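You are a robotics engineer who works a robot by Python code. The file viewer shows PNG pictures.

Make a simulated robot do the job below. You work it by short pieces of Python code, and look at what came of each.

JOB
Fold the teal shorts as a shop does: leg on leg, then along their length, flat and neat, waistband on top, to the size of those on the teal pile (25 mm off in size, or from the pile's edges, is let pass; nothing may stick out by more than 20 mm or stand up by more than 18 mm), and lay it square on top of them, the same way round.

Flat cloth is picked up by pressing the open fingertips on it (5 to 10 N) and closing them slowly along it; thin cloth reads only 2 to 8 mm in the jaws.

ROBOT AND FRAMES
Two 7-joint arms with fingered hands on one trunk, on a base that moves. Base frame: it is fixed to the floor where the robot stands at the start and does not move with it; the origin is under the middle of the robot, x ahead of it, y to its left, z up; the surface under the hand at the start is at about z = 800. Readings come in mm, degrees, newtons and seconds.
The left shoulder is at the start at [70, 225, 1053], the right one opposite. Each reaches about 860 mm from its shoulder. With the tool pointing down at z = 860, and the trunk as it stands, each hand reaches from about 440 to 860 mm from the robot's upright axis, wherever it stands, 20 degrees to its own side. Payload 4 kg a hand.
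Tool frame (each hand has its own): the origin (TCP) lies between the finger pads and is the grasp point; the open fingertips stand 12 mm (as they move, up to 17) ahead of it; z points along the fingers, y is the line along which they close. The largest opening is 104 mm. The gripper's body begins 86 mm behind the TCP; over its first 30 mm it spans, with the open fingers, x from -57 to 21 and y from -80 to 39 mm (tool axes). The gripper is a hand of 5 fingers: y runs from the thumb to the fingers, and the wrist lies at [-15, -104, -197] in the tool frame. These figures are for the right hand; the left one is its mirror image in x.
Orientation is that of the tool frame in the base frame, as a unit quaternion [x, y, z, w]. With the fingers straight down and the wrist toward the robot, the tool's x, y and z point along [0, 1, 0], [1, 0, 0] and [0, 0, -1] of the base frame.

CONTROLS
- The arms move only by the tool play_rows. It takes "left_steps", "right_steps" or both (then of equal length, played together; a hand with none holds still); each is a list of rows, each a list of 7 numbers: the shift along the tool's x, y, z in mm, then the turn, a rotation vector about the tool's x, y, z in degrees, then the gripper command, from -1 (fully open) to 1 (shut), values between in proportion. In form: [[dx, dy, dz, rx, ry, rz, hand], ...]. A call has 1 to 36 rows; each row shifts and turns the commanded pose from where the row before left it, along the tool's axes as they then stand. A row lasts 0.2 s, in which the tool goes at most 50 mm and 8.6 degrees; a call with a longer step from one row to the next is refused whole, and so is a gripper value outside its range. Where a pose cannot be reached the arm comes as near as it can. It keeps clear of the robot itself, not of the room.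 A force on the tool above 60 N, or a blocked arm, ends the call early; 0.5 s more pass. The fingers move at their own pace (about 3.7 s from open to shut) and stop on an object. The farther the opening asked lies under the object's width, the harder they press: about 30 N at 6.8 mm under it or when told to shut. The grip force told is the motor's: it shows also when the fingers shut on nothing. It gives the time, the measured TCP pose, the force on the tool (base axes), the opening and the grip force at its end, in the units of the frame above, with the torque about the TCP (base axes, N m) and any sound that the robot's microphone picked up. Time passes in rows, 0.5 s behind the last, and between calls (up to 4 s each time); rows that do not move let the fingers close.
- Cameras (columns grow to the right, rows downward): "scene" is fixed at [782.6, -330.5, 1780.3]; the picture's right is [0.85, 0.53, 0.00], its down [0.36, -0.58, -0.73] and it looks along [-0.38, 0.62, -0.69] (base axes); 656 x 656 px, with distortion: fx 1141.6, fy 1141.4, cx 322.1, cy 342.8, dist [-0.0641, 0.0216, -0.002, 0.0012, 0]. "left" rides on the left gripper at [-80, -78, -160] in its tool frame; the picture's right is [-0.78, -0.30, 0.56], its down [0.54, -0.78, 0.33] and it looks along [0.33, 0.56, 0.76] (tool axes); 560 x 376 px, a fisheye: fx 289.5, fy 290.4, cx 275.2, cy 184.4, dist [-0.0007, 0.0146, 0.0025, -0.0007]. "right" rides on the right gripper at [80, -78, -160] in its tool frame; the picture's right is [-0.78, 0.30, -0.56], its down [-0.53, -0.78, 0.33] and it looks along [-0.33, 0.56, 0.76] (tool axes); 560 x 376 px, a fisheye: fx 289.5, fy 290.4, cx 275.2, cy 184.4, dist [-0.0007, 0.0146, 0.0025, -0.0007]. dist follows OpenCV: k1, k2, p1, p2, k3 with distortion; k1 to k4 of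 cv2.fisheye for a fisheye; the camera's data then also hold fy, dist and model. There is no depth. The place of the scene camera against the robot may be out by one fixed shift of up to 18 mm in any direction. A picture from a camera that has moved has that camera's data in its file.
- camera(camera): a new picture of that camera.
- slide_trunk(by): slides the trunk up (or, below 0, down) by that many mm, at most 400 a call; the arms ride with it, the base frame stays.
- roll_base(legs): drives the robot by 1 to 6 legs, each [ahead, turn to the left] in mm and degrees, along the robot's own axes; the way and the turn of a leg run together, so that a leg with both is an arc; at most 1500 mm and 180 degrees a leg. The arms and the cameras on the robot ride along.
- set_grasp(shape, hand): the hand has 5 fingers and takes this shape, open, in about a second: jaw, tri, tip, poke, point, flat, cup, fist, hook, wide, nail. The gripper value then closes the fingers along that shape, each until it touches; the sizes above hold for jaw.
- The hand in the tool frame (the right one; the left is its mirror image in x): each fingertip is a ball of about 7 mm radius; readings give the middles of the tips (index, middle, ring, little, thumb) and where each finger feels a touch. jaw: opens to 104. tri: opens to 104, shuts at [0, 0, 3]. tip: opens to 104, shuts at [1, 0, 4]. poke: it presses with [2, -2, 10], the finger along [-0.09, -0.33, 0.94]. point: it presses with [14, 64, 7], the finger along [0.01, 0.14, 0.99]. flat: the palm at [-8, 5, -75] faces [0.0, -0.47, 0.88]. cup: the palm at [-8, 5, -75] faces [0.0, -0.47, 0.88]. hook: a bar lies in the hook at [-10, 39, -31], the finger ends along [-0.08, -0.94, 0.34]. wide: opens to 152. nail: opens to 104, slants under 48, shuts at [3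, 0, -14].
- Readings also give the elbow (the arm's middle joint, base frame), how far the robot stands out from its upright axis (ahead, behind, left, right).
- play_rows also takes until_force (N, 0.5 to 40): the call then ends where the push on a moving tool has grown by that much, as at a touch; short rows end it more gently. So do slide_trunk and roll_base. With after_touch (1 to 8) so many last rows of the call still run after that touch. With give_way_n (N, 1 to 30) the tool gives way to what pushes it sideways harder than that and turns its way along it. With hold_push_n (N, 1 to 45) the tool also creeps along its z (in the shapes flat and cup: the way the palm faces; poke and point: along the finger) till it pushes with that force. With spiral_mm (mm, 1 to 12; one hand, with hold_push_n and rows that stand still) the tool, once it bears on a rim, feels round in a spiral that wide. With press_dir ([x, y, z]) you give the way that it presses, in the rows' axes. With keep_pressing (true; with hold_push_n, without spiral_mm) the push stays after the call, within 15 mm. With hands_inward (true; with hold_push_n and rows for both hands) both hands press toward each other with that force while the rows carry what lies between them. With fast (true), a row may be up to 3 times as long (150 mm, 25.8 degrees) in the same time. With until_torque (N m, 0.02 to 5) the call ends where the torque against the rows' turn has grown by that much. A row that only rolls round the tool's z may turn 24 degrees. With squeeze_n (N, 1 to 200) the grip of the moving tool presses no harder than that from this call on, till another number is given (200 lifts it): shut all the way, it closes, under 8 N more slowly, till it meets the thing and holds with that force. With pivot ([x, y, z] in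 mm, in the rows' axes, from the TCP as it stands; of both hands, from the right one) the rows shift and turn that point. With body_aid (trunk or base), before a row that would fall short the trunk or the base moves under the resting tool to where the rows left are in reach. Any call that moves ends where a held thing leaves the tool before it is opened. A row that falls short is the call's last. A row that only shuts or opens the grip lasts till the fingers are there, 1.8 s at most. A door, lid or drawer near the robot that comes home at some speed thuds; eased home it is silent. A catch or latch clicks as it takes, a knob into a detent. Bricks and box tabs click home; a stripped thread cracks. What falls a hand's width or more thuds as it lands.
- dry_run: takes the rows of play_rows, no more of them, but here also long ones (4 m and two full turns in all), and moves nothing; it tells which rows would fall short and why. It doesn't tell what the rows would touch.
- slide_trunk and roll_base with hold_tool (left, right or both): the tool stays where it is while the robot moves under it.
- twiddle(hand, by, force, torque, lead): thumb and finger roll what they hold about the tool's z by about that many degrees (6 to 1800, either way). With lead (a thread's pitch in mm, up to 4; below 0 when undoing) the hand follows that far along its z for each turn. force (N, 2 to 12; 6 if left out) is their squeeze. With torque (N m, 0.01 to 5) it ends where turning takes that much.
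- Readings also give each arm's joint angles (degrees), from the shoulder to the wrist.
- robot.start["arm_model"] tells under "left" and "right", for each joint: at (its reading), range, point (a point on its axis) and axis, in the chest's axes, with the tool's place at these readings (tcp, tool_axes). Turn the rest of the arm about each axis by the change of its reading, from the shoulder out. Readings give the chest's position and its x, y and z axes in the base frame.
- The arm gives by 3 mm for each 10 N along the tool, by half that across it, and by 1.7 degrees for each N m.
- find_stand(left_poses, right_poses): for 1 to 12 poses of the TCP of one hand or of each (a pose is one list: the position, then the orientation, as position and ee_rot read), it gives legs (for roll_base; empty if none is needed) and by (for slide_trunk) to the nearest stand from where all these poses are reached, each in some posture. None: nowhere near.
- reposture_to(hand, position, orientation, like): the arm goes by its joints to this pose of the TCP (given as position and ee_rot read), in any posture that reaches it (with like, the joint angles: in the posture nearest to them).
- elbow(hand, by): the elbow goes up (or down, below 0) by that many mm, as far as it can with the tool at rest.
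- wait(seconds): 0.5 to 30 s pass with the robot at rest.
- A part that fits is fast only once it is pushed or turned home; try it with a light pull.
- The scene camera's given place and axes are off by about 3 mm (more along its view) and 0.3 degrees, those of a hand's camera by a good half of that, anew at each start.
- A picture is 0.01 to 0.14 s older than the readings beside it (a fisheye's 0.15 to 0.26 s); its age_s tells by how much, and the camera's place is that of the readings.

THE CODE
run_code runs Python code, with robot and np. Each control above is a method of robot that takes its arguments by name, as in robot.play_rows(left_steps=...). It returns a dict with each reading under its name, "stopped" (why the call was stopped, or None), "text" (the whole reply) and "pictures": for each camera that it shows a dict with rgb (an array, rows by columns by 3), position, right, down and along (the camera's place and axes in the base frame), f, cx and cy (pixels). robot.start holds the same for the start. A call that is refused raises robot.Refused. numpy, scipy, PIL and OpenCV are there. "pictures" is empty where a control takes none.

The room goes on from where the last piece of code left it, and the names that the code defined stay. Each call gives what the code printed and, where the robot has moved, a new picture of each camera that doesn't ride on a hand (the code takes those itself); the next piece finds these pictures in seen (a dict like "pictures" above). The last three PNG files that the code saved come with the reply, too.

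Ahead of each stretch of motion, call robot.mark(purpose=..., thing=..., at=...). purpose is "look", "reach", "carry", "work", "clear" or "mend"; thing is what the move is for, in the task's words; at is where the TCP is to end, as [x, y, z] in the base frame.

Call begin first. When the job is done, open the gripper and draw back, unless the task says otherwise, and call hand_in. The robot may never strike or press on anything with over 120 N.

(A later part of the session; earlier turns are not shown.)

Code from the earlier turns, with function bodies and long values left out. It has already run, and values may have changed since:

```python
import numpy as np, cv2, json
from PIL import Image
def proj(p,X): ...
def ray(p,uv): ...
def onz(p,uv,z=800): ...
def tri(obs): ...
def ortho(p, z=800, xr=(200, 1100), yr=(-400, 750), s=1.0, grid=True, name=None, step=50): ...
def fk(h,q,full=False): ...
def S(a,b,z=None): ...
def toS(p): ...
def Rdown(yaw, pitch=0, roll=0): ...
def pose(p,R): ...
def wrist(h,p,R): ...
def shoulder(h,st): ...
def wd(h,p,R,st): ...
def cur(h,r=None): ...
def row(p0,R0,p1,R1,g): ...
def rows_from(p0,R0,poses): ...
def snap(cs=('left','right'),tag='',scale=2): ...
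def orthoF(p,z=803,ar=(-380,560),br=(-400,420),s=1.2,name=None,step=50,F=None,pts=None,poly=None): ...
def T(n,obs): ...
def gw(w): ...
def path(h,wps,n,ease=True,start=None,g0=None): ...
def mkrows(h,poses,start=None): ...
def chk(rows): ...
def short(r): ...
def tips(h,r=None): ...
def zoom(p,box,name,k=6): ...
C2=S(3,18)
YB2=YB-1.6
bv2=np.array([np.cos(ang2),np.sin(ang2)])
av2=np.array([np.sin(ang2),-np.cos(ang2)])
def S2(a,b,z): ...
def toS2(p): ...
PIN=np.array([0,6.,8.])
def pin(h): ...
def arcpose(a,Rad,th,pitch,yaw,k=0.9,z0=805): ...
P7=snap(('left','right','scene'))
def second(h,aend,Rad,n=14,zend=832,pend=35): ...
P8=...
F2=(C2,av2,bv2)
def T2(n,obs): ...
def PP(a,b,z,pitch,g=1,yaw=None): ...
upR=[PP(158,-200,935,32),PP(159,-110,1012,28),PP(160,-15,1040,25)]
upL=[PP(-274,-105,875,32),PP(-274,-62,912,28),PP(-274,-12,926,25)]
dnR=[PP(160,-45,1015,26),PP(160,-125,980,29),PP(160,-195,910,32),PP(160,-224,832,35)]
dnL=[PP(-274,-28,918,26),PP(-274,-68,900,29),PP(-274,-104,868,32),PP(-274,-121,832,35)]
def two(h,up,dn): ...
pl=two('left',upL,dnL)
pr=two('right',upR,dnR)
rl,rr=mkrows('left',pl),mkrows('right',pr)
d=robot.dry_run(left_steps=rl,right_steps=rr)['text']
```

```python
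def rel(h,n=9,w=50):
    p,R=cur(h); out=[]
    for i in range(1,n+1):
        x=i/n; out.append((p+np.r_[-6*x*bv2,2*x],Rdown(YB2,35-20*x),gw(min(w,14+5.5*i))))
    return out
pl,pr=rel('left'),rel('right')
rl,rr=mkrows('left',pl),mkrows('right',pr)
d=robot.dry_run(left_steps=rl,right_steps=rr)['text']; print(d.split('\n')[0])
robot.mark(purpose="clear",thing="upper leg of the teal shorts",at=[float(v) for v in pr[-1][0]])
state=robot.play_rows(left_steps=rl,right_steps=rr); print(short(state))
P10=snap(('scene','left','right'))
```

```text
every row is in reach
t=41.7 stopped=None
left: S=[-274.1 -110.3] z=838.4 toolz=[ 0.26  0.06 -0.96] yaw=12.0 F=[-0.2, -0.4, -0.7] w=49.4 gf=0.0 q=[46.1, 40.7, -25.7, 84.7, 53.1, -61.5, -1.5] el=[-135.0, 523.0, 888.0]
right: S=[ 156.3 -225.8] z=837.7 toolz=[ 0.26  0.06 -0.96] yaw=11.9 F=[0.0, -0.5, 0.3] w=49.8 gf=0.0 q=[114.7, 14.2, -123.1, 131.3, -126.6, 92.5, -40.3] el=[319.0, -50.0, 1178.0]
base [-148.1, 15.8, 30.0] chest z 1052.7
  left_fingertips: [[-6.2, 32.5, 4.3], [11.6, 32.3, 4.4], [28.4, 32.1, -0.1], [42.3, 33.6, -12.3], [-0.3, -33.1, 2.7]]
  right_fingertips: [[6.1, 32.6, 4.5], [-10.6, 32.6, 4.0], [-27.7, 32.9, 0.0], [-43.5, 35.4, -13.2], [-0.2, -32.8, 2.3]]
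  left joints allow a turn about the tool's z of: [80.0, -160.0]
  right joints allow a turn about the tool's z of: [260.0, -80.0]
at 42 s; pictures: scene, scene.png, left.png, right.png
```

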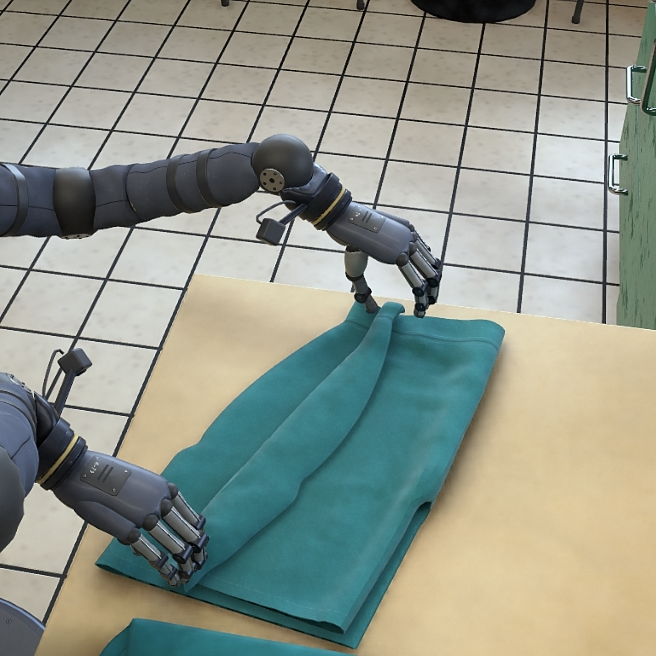

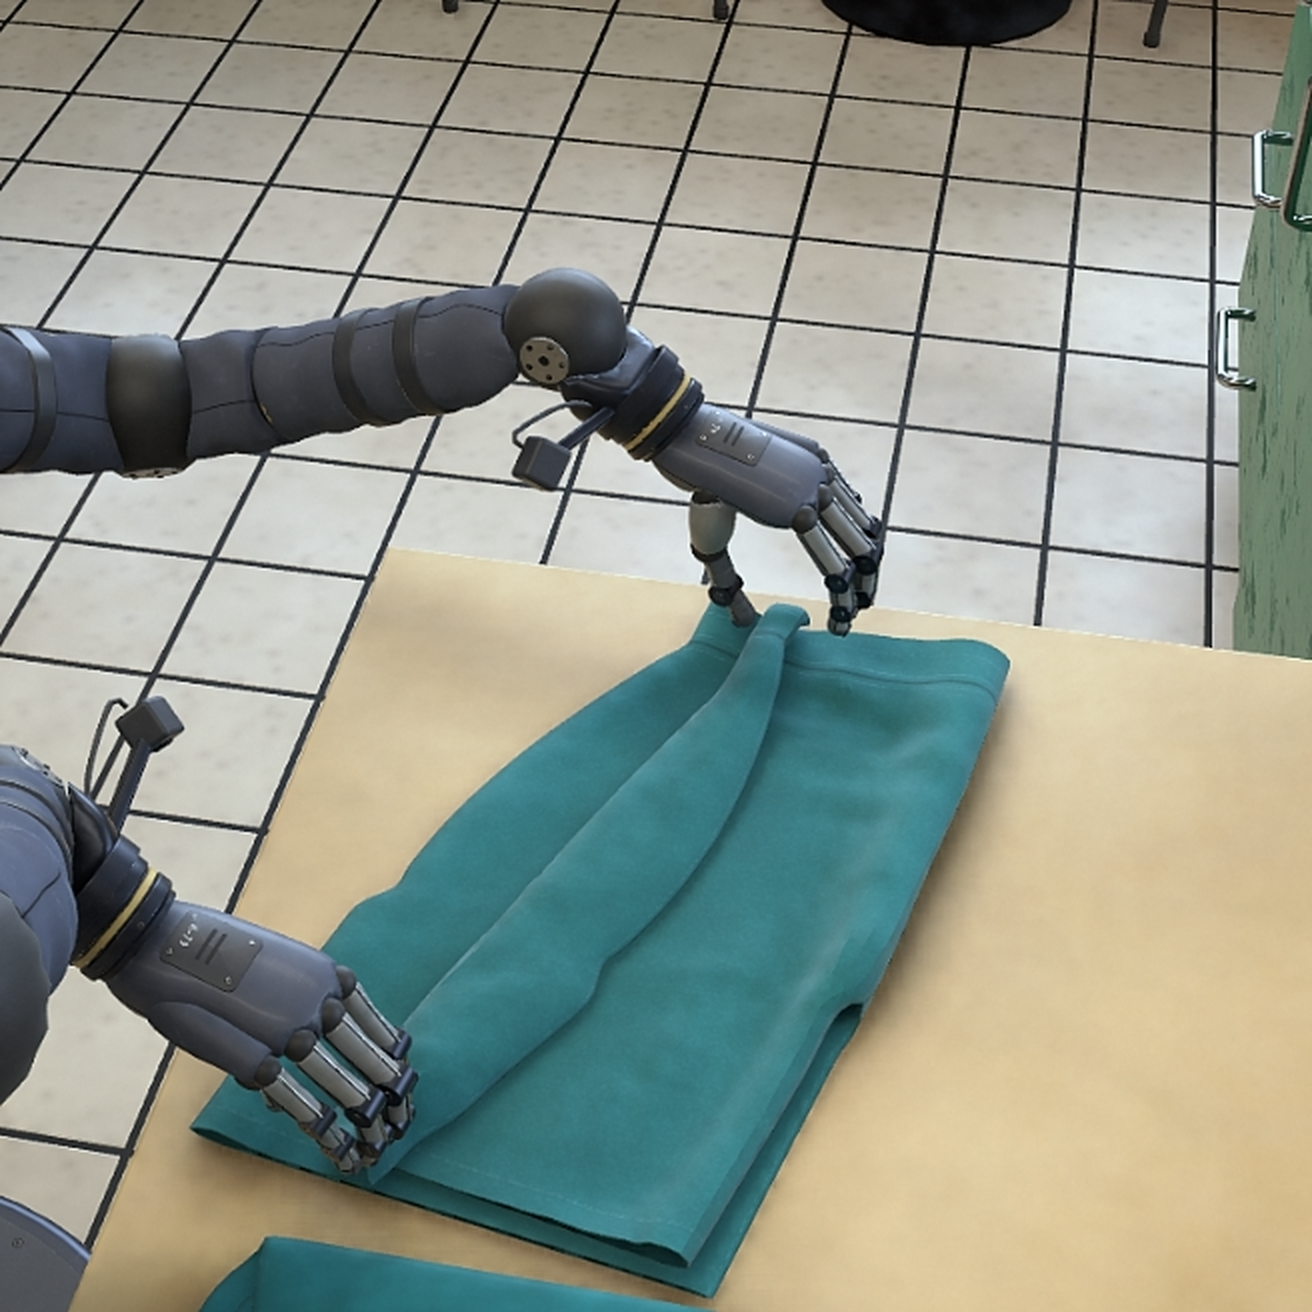

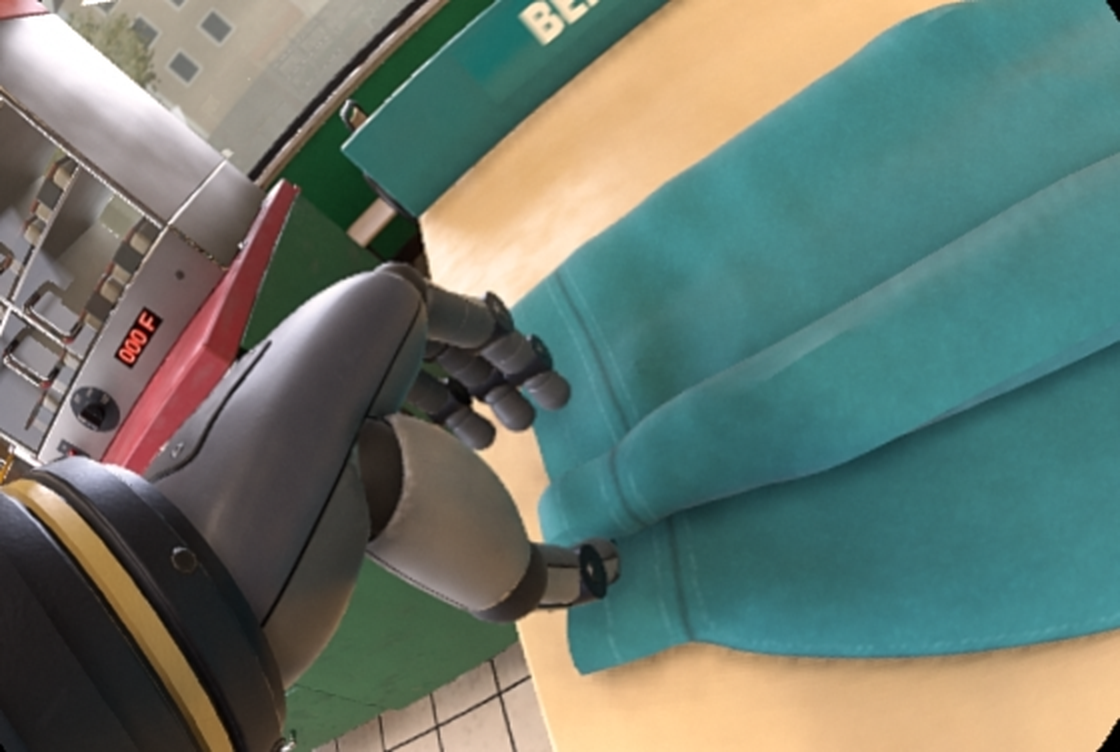

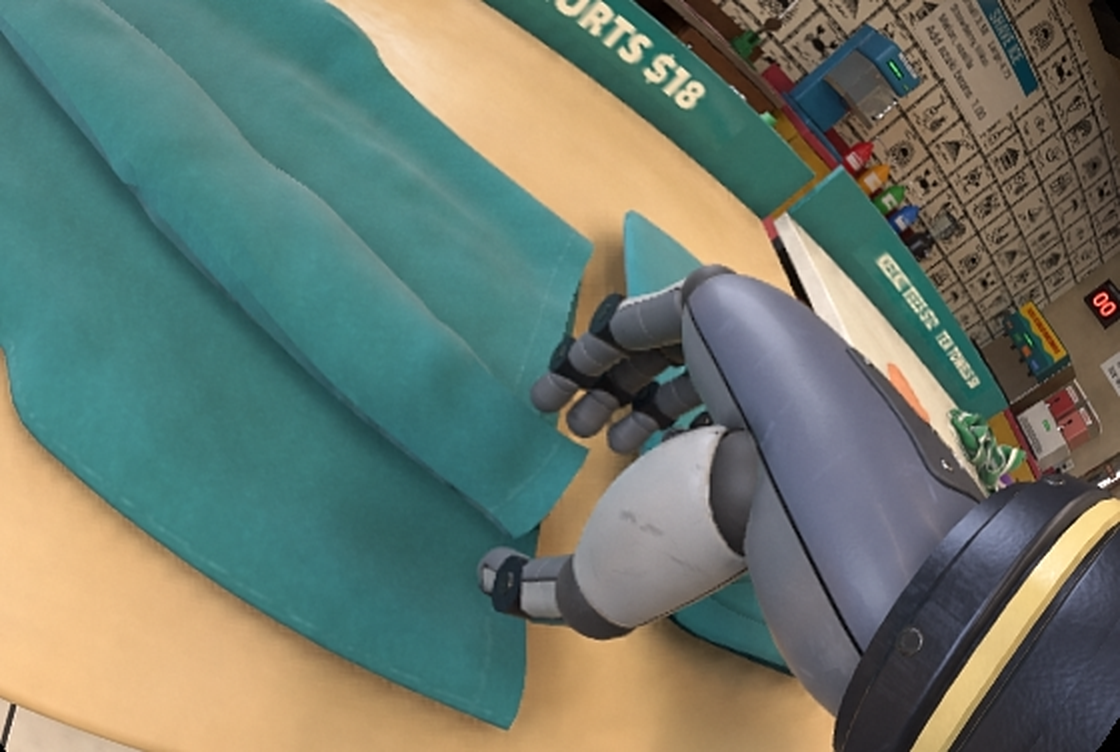

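```python
T2('flap hem corner',[(P10['scene'],(372,1182)),(P10['right'],(587,449))])
T2('flap notch',[(P10['scene'],(601,968)),(P10['right'],(265,157))])
T2('flap waist corner',[(P10['scene'],(808,622)),(P10['left'],(548,488))])
T2('upper inner hem',[(P10['scene'],(690,1265)),(P10['right'],(593,242))])
print([ (toS2(t),round(t[2])) for t in tips('left')]); print([ (toS2(t),round(t[2])) for t in tips('right')])
orthoF(P10['scene'],z=820,ar=(-340,260),br=(-360,60),s=2,name='a.png',F=F2,step=20)
a=zoom(P10['scene'],(330,270,450,360),None,7); b=zoom(P10['scene'],(140,520,260,610),None,7)
c=zoom(P10['left'],(240,200,360,290),None,7); d=zoom(P10['right'],(210,190,330,280),None,7)
im=Image.new('RGB',(1680,1260)); im.paste(a,(0,0)); im.paste(b,(840,0)); im.paste(c,(0,630)); im.paste(d,(840,630)); im.save('b.png')
```

```text
flap hem corner [324.2 153.9 825.4] [ 190.5 -205.5] [3.7, 3.7]
flap notch [338.5 339.1 814.1] [  12.5 -152.7] [3.7, 3.7]
flap waist corner [302.  636.6 823.5] [-286.  -126.1] [2.5, 2.5]
upper inner hem [480.4 198.9 821.5] [179.3 -43.4] [2.8, 2.8]
[(array([-267.2, -103.5]), 843), (array([-285. , -103.7]), 843), (array([-301.8, -105. ]), 847), (array([-315.7, -106.7]), 859), (array([-273.2, -167.2]), 827)]
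[(array([ 154. , -206.8]), 842), (array([ 170.7, -207. ]), 842), (array([ 187.8, -207.8]), 846), (array([ 203.6, -208.9]), 860), (array([ 160.1, -270.5]), 827)]
at 42 s; pictures: a.png, b.png
```

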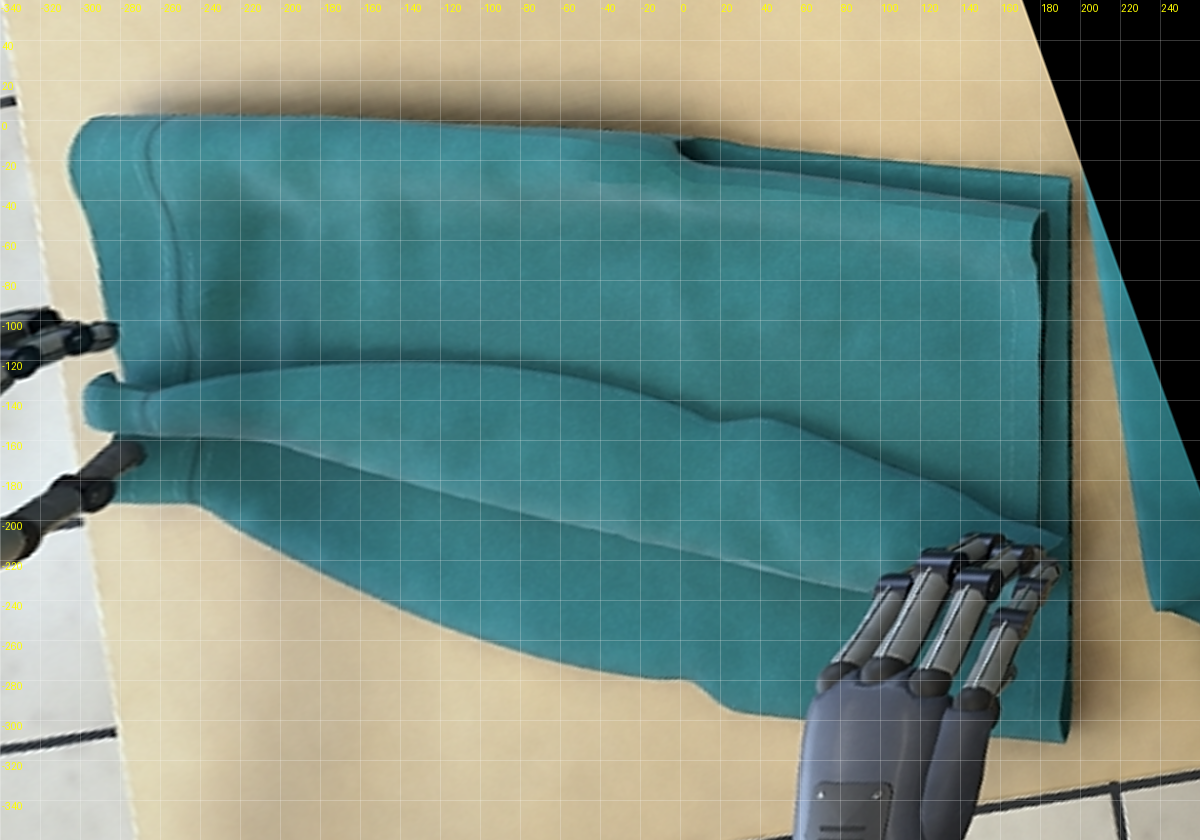

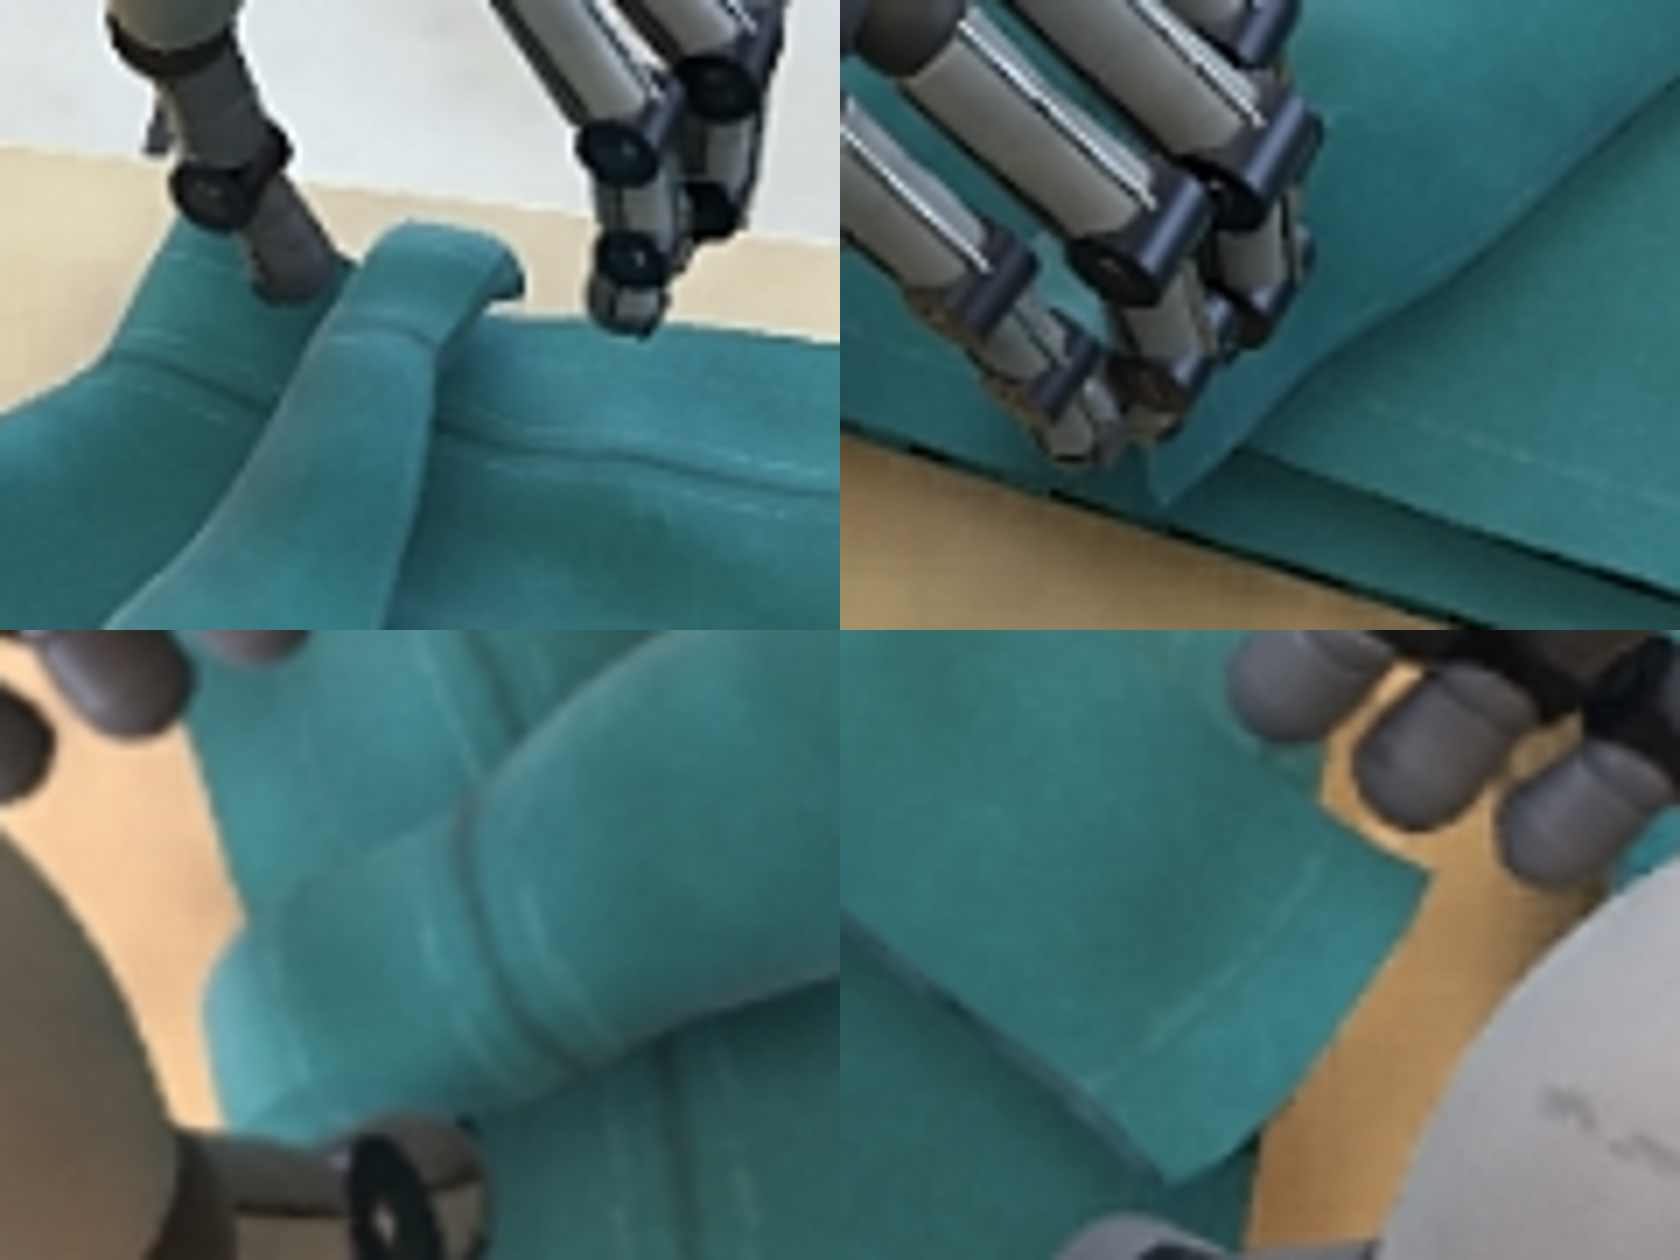

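```python
TIP=np.array([0,59,4.])
def TP(a,b,zb,pitch=-10,g=-1,yaw=None):
    R=Rdown(YB2 if yaw is None else yaw,pitch); return (S2(a,b,zb+8)-R@TIP,R,g)
pl=path('left',[TP(-262,-88,856,8,gw(66)),TP(-200,-95,842,-8,gw(98)),TP(-185,-103,809)],13)
pr=path('right',[TP(145,-180,850,8,gw(66)),TP(85,-140,838,-8,gw(98)),TP(72,-136,809)],13)
swl=[TP(-190,-150,809),TP(-196,-195,812),TP(-202,-240,826)]
swr=[TP(65,-200,809),TP(56,-262,810),TP(48,-315,824)]
rl,rr=mkrows('left',pl),mkrows('right',pr); print(chk(rl),chk(rr))
d=robot.dry_run(left_steps=mkrows('left',pl+swl),right_steps=mkrows('right',pr+swr))['text']; print(d)
```

```text
(np.float64(14.2), np.float64(2.6)) (np.float64(14.0), np.float64(2.6))
every row is in reach
left fingertips at the last pose, as now bent (base frame): [[183.0, 519.0, 839.0], [180.0, 536.0, 838.0], [177.0, 553.0, 842.0], [178.0, 568.0, 854.0], [120.0, 512.0, 851.0]]
right fingertips at the last pose, as now bent (base frame): [[160.0, 270.0, 836.0], [163.0, 253.0, 836.0], [169.0, 237.0, 840.0], [176.0, 223.0, 852.0], [99.0, 251.0, 848.0]]
at 42 s; pictures: scene
```

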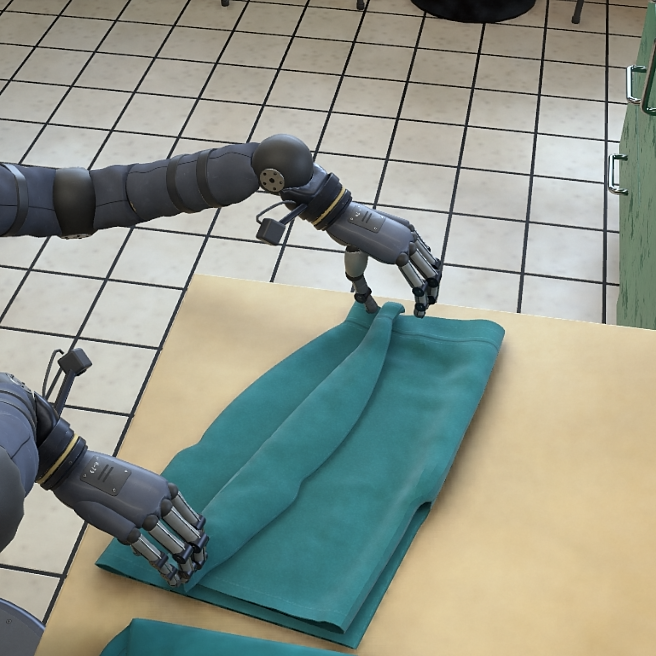

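```python
robot.mark(purpose="mend",thing="folded-back edge of the teal shorts",at=[float(v) for v in pr[-1][0]])
state=robot.play_rows(left_steps=rl,right_steps=rr); print(short(state))
print([ (toS2(t),round(t[2])) for t in tips('left')]); print([ (toS2(t),round(t[2])) for t in tips('right')])
P11=snap(('scene','left','right'))
```

```text
t=44.8 stopped=None
left: S=[-186.2 -137.5] z=831.0 toolz=[-0.17 -0.04 -0.99] yaw=12.1 F=[0.9, -1.3, 0.6] w=103.0 gf=0.0 q=[58.2, 31.7, -37.3, 82.8, 50.1, -89.8, 10.4] el=[-64.0, 512.0, 915.0]
right: S=[  69.7 -176.9] z=830.1 toolz=[-0.17 -0.04 -0.98] yaw=12.4 F=[0.2, 0.1, 1.0] w=101.8 gf=0.2 q=[107.9, 13.6, -112.9, 99.0, -102.3, 75.3, -74.6] el=[327.0, -39.0, 1145.0]
base [-148.1, 15.8, 30.0] chest z 1052.7
  left_fingertips: [[-6.7, 55.8, 4.2], [10.7, 58.9, 3.8], [27.8, 60.9, -0.3], [43.2, 56.5, -19.8], [1.5, -58.5, 2.1]]
  right_fingertips: [[7.5, 59.1, 2.5], [-11.6, 59.4, 4.2], [-28.1, 59.0, 0.3], [-43.2, 56.8, -18.7], [0.6, -59.6, 2.5]]
  left joints allow a turn about the tool's z of: [80.0, -130.0]
  right joints allow a turn about the tool's z of: [120.0, -70.0]
[(array([-178.1, -106.5]), 817), (array([-195.5, -103.4]), 817), (array([-212.6, -100.7]), 821), (array([-228. , -101.7]), 841), (array([-186.2, -218.7]), 839)]
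[(array([  64.3, -135.3]), 817), (array([  83.4, -135.2]), 816), (array([  99.9, -134.8]), 820), (array([ 114.9, -133.6]), 839), (array([  71.8, -252.1]), 838)]
at 45 s; pictures: scene, scene.png, left.png, right.png
```

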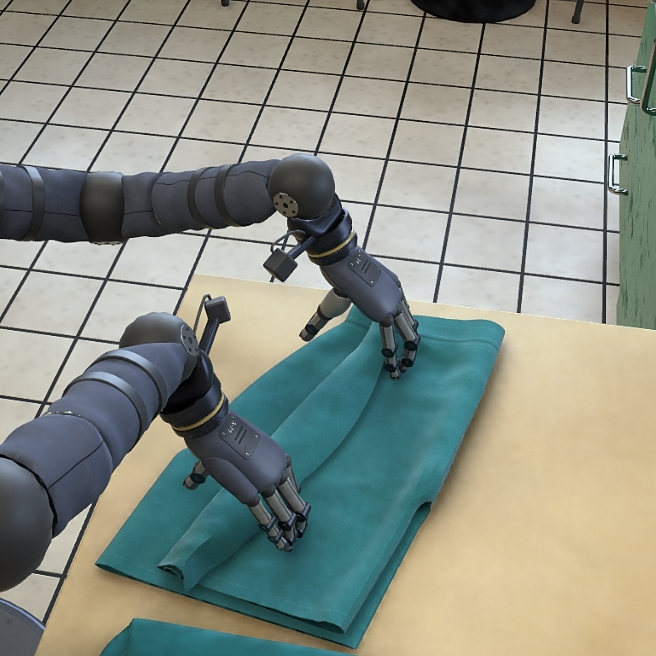

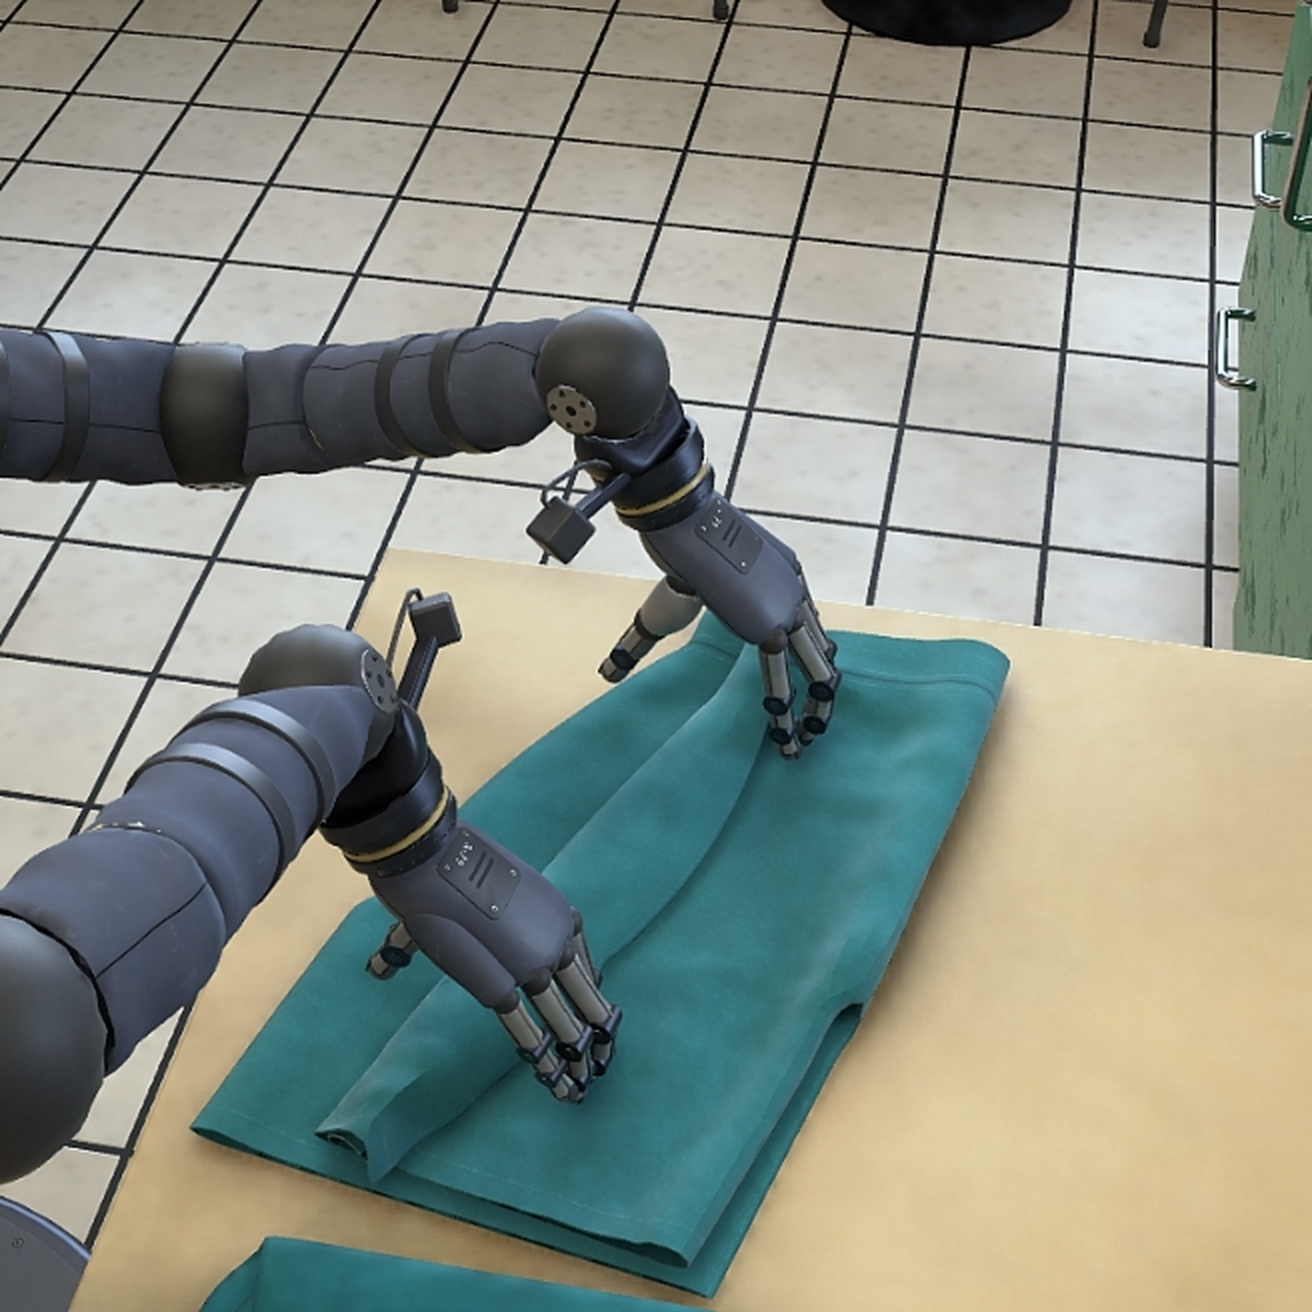

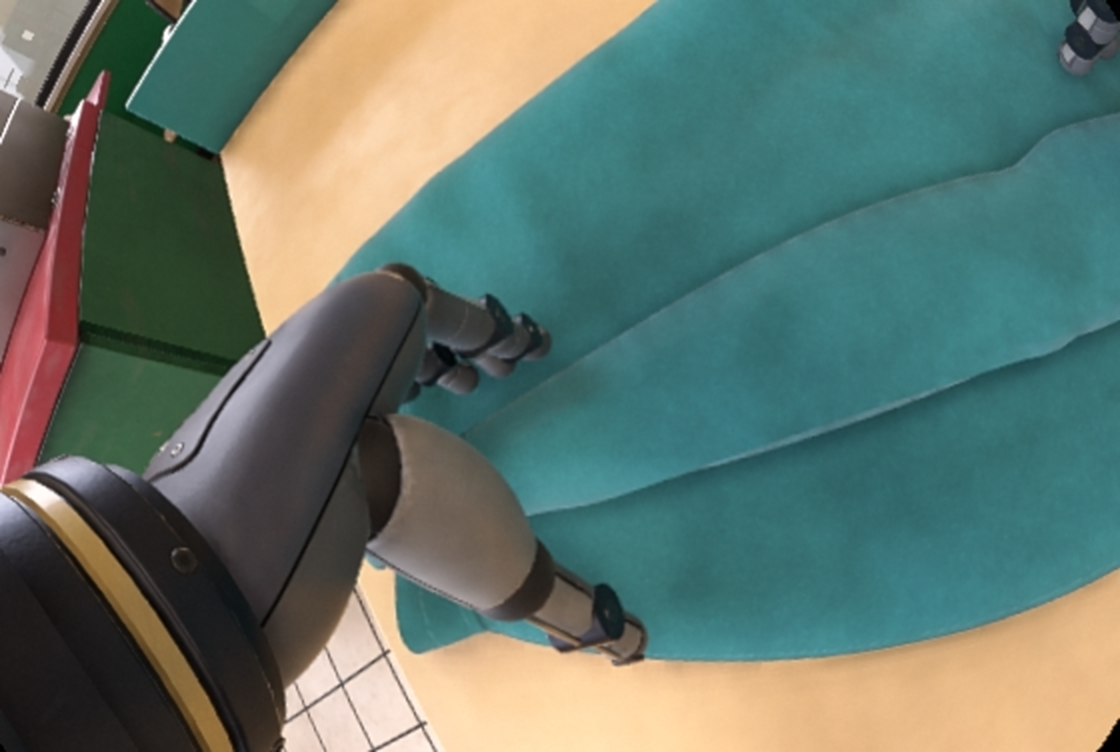

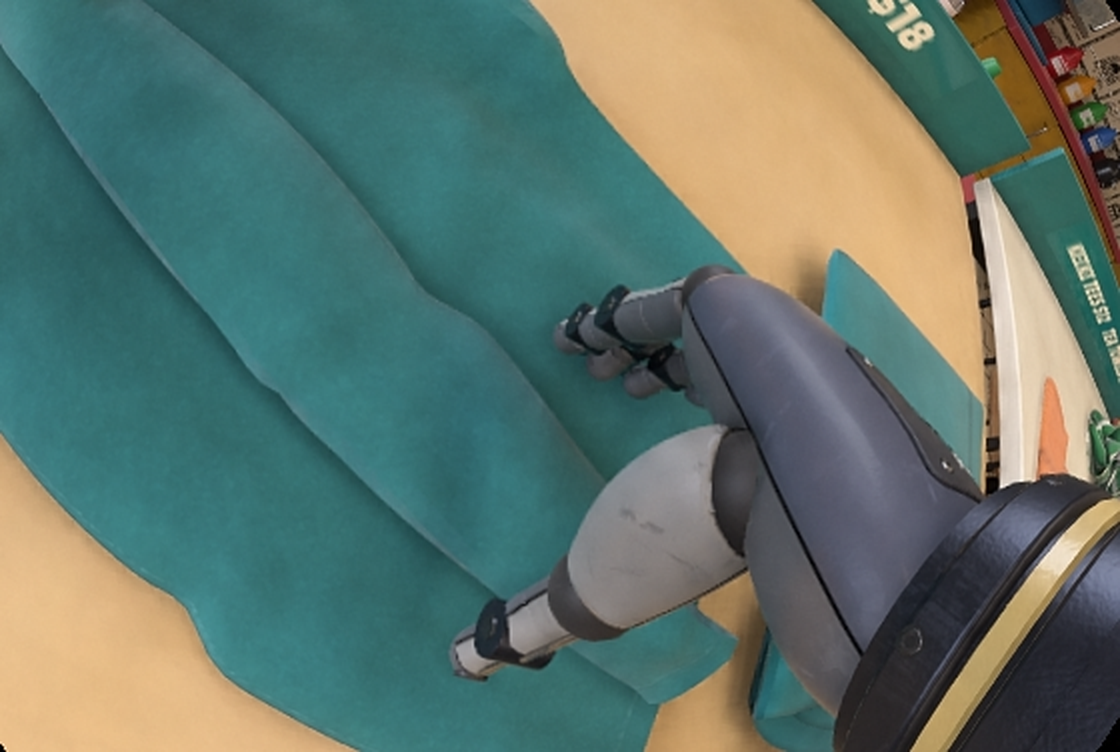

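```python
pl=path('left',[TP(-192,-165,808.5)],8,g0=-1); pr=path('right',[TP(63,-210,808.5)],8,g0=-1)
robot.mark(purpose="mend",thing="folded-back edge of the teal shorts",at=[float(v) for v in pr[-1][0]])
state=robot.play_rows(left_steps=mkrows('left',pl),right_steps=mkrows('right',pr)); print(short(state))
P12=snap(('scene','left','right'))
```

```text
t=46.8 stopped=None
left: S=[-196.1 -198.8] z=830.6 toolz=[-0.18 -0.03 -0.98] yaw=12.2 F=[1.2, -0.4, -0.2] w=103.0 gf=0.0 q=[51.1, 40.1, -33.6, 96.7, 53.5, -92.8, 14.1] el=[-119.0, 527.0, 904.0]
right: S=[  58.5 -251.9] z=831.2 toolz=[-0.17 -0.04 -0.98] yaw=12.0 F=[0.3, -0.3, 0.4] w=101.8 gf=0.0 q=[109.5, 8.8, -111.2, 108.0, -101.3, 79.4, -61.5] el=[314.0, -15.0, 1157.0]
base [-148.1, 15.8, 30.0] chest z 1054.0
  left_fingertips: [[-6.7, 55.8, 4.2], [10.7, 58.9, 3.8], [27.8, 60.9, -0.3], [43.2, 56.5, -19.8], [1.5, -58.5, 2.1]]
  right_fingertips: [[7.5, 59.1, 2.5], [-11.6, 59.4, 4.2], [-28.1, 59.0, 0.3], [-43.2, 56.8, -18.7], [0.6, -59.6, 2.5]]
  left joints allow a turn about the tool's z of: [100.0, -160.0]
  right joints allow a turn about the tool's z of: [290.0, -80.0]
at 47 s; pictures: scene, scene.png, left.png, right.png
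```

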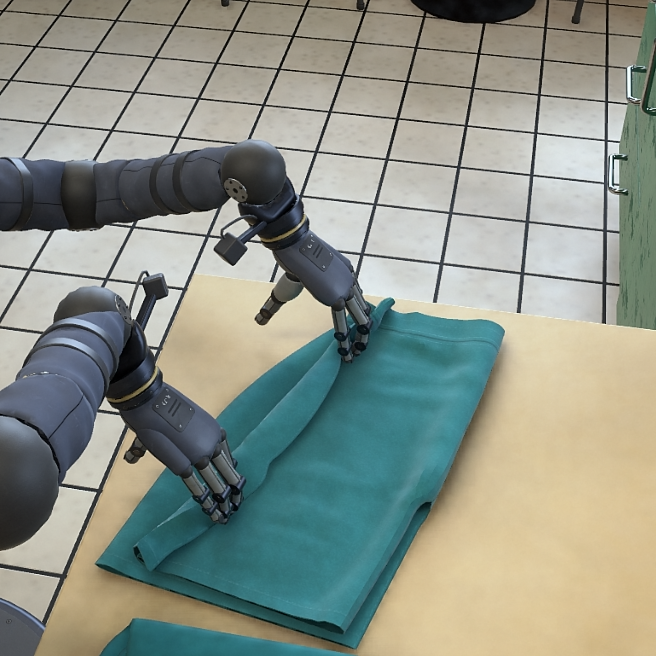

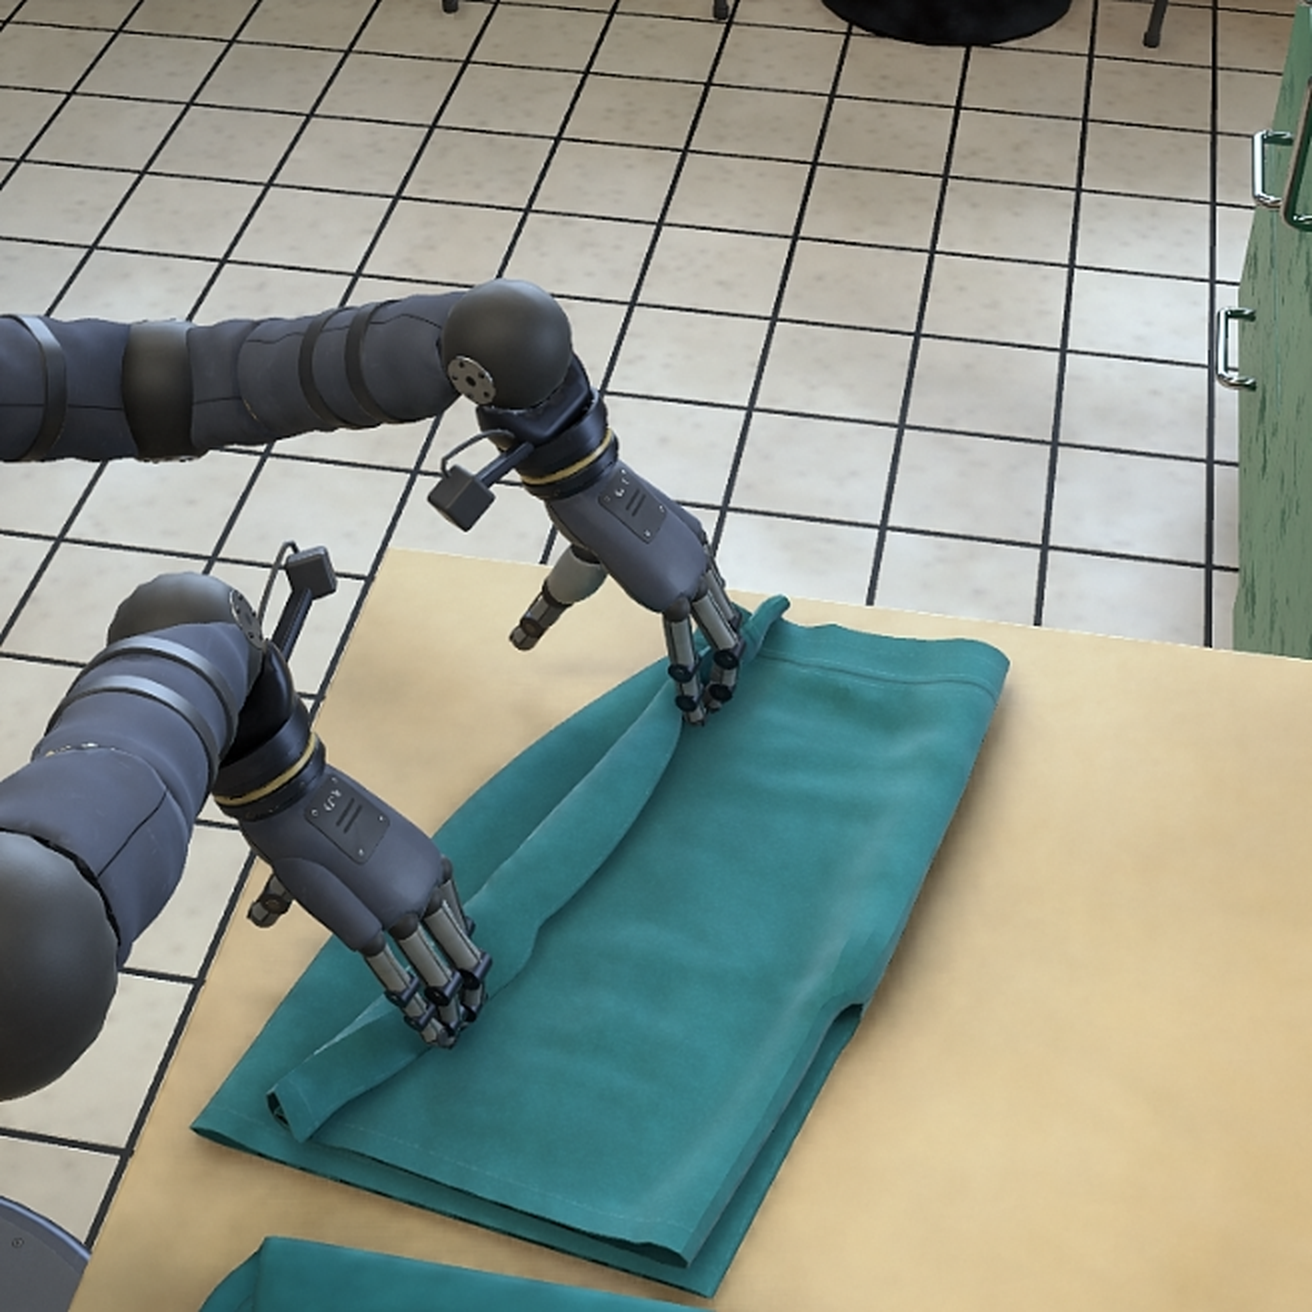

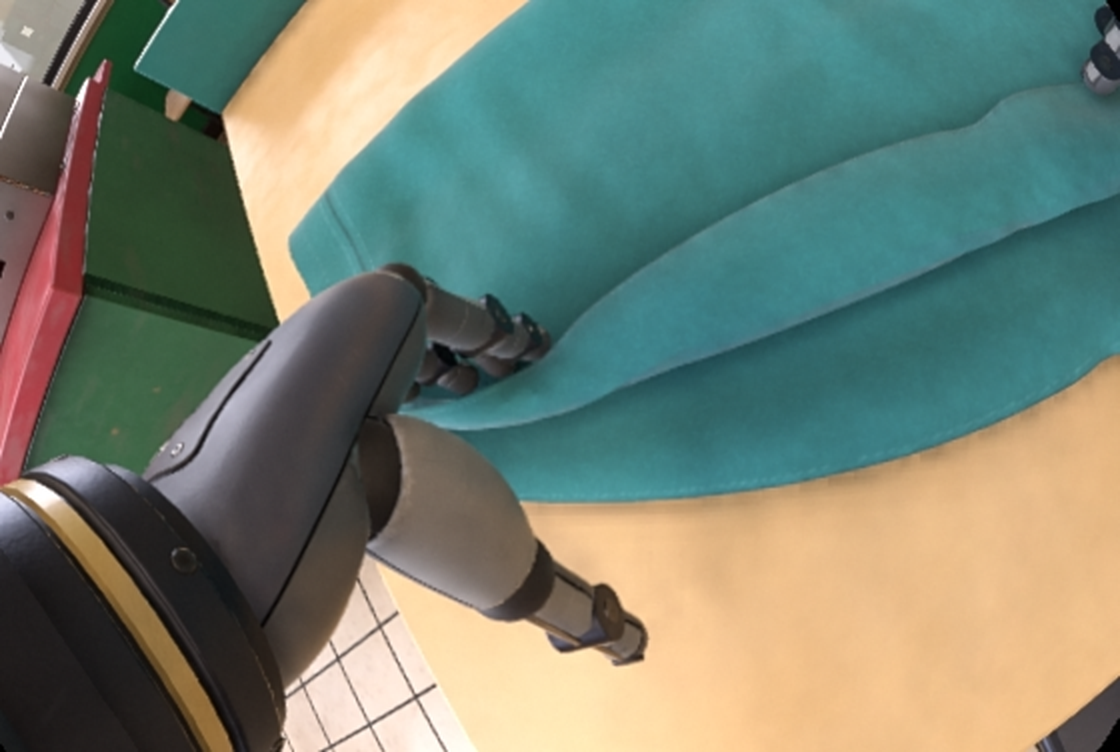

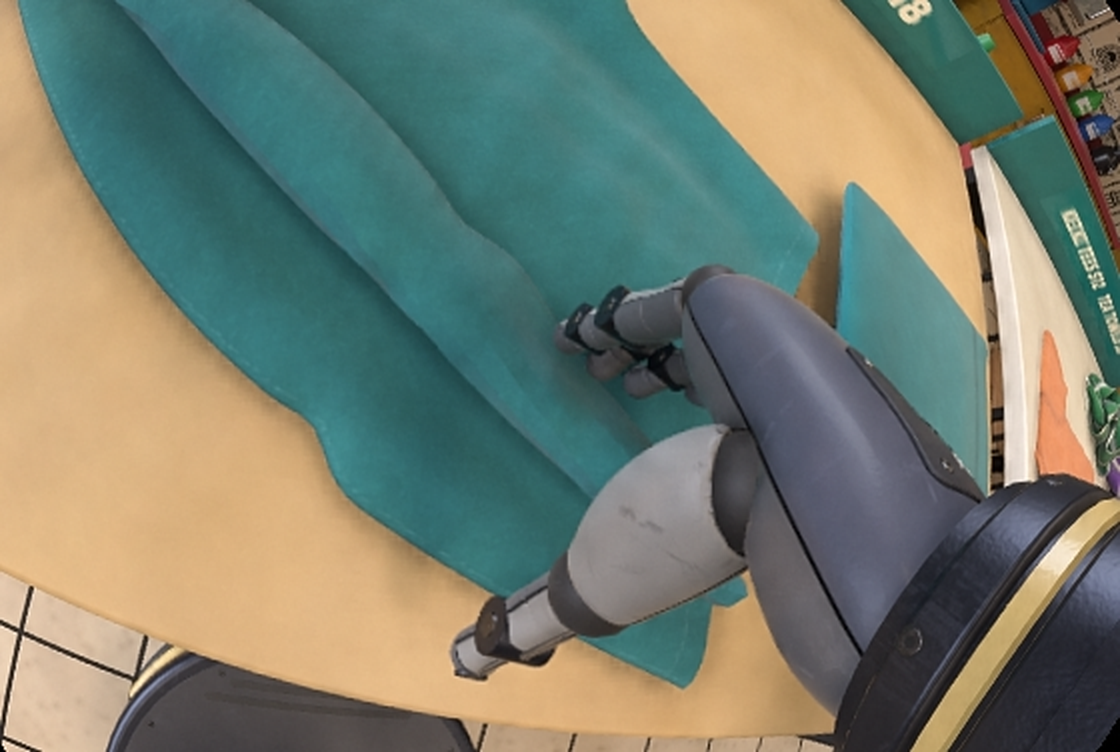

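```python
pl=path('left',[TP(-192,-200,810),TP(-190,-228,816),TP(-188,-255,830)],11,g0=-1)
pr=path('right',[TP(57,-262,809),TP(53,-298,815),TP(51,-326,830)],11,g0=-1)
robot.mark(purpose="mend",thing="folded-back edge of the teal shorts",at=[float(v) for v in pr[-1][0]])
state=robot.play_rows(left_steps=mkrows('left',pl),right_steps=mkrows('right',pr)); print(short(state))
P13=snap(('scene','left','right'))
```

```text
t=49.4 stopped=None
left: S=[-193.6 -289.8] z=852.4 toolz=[-0.17 -0.04 -0.98] yaw=12.1 F=[1.5, -0.7, -0.9] w=103.0 gf=0.1 q=[42.2, 53.0, -26.2, 116.0, 62.3, -95.3, 21.4] el=[-199.1, 543.0, 914.0]
right: S=[  43.1 -366.6] z=852.1 toolz=[-0.17 -0.03 -0.99] yaw=12.0 F=[1.6, -0.4, 0.3] w=101.8 gf=0.0 q=[112.3, -1.6, -103.4, 117.1, -95.7, 86.9, -43.7] el=[278.0, 35.0, 1175.0]
base [-148.1, 15.8, 30.0] chest z 1054.1
  left_fingertips: [[-6.7, 55.8, 4.2], [10.7, 58.9, 3.8], [27.8, 60.9, -0.3], [43.2, 56.5, -19.8], [1.5, -58.5, 2.1]]
  right_fingertips: [[7.5, 59.1, 2.5], [-11.6, 59.4, 4.2], [-28.1, 59.0, 0.3], [-43.2, 56.8, -18.7], [0.6, -59.6, 2.5]]
  left joints allow a turn about the tool's z of: [190.0, -160.0]
  right joints allow a turn about the tool's z of: [310.0, -100.0]
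at 49 s; pictures: scene, scene.png, left.png, right.png
```

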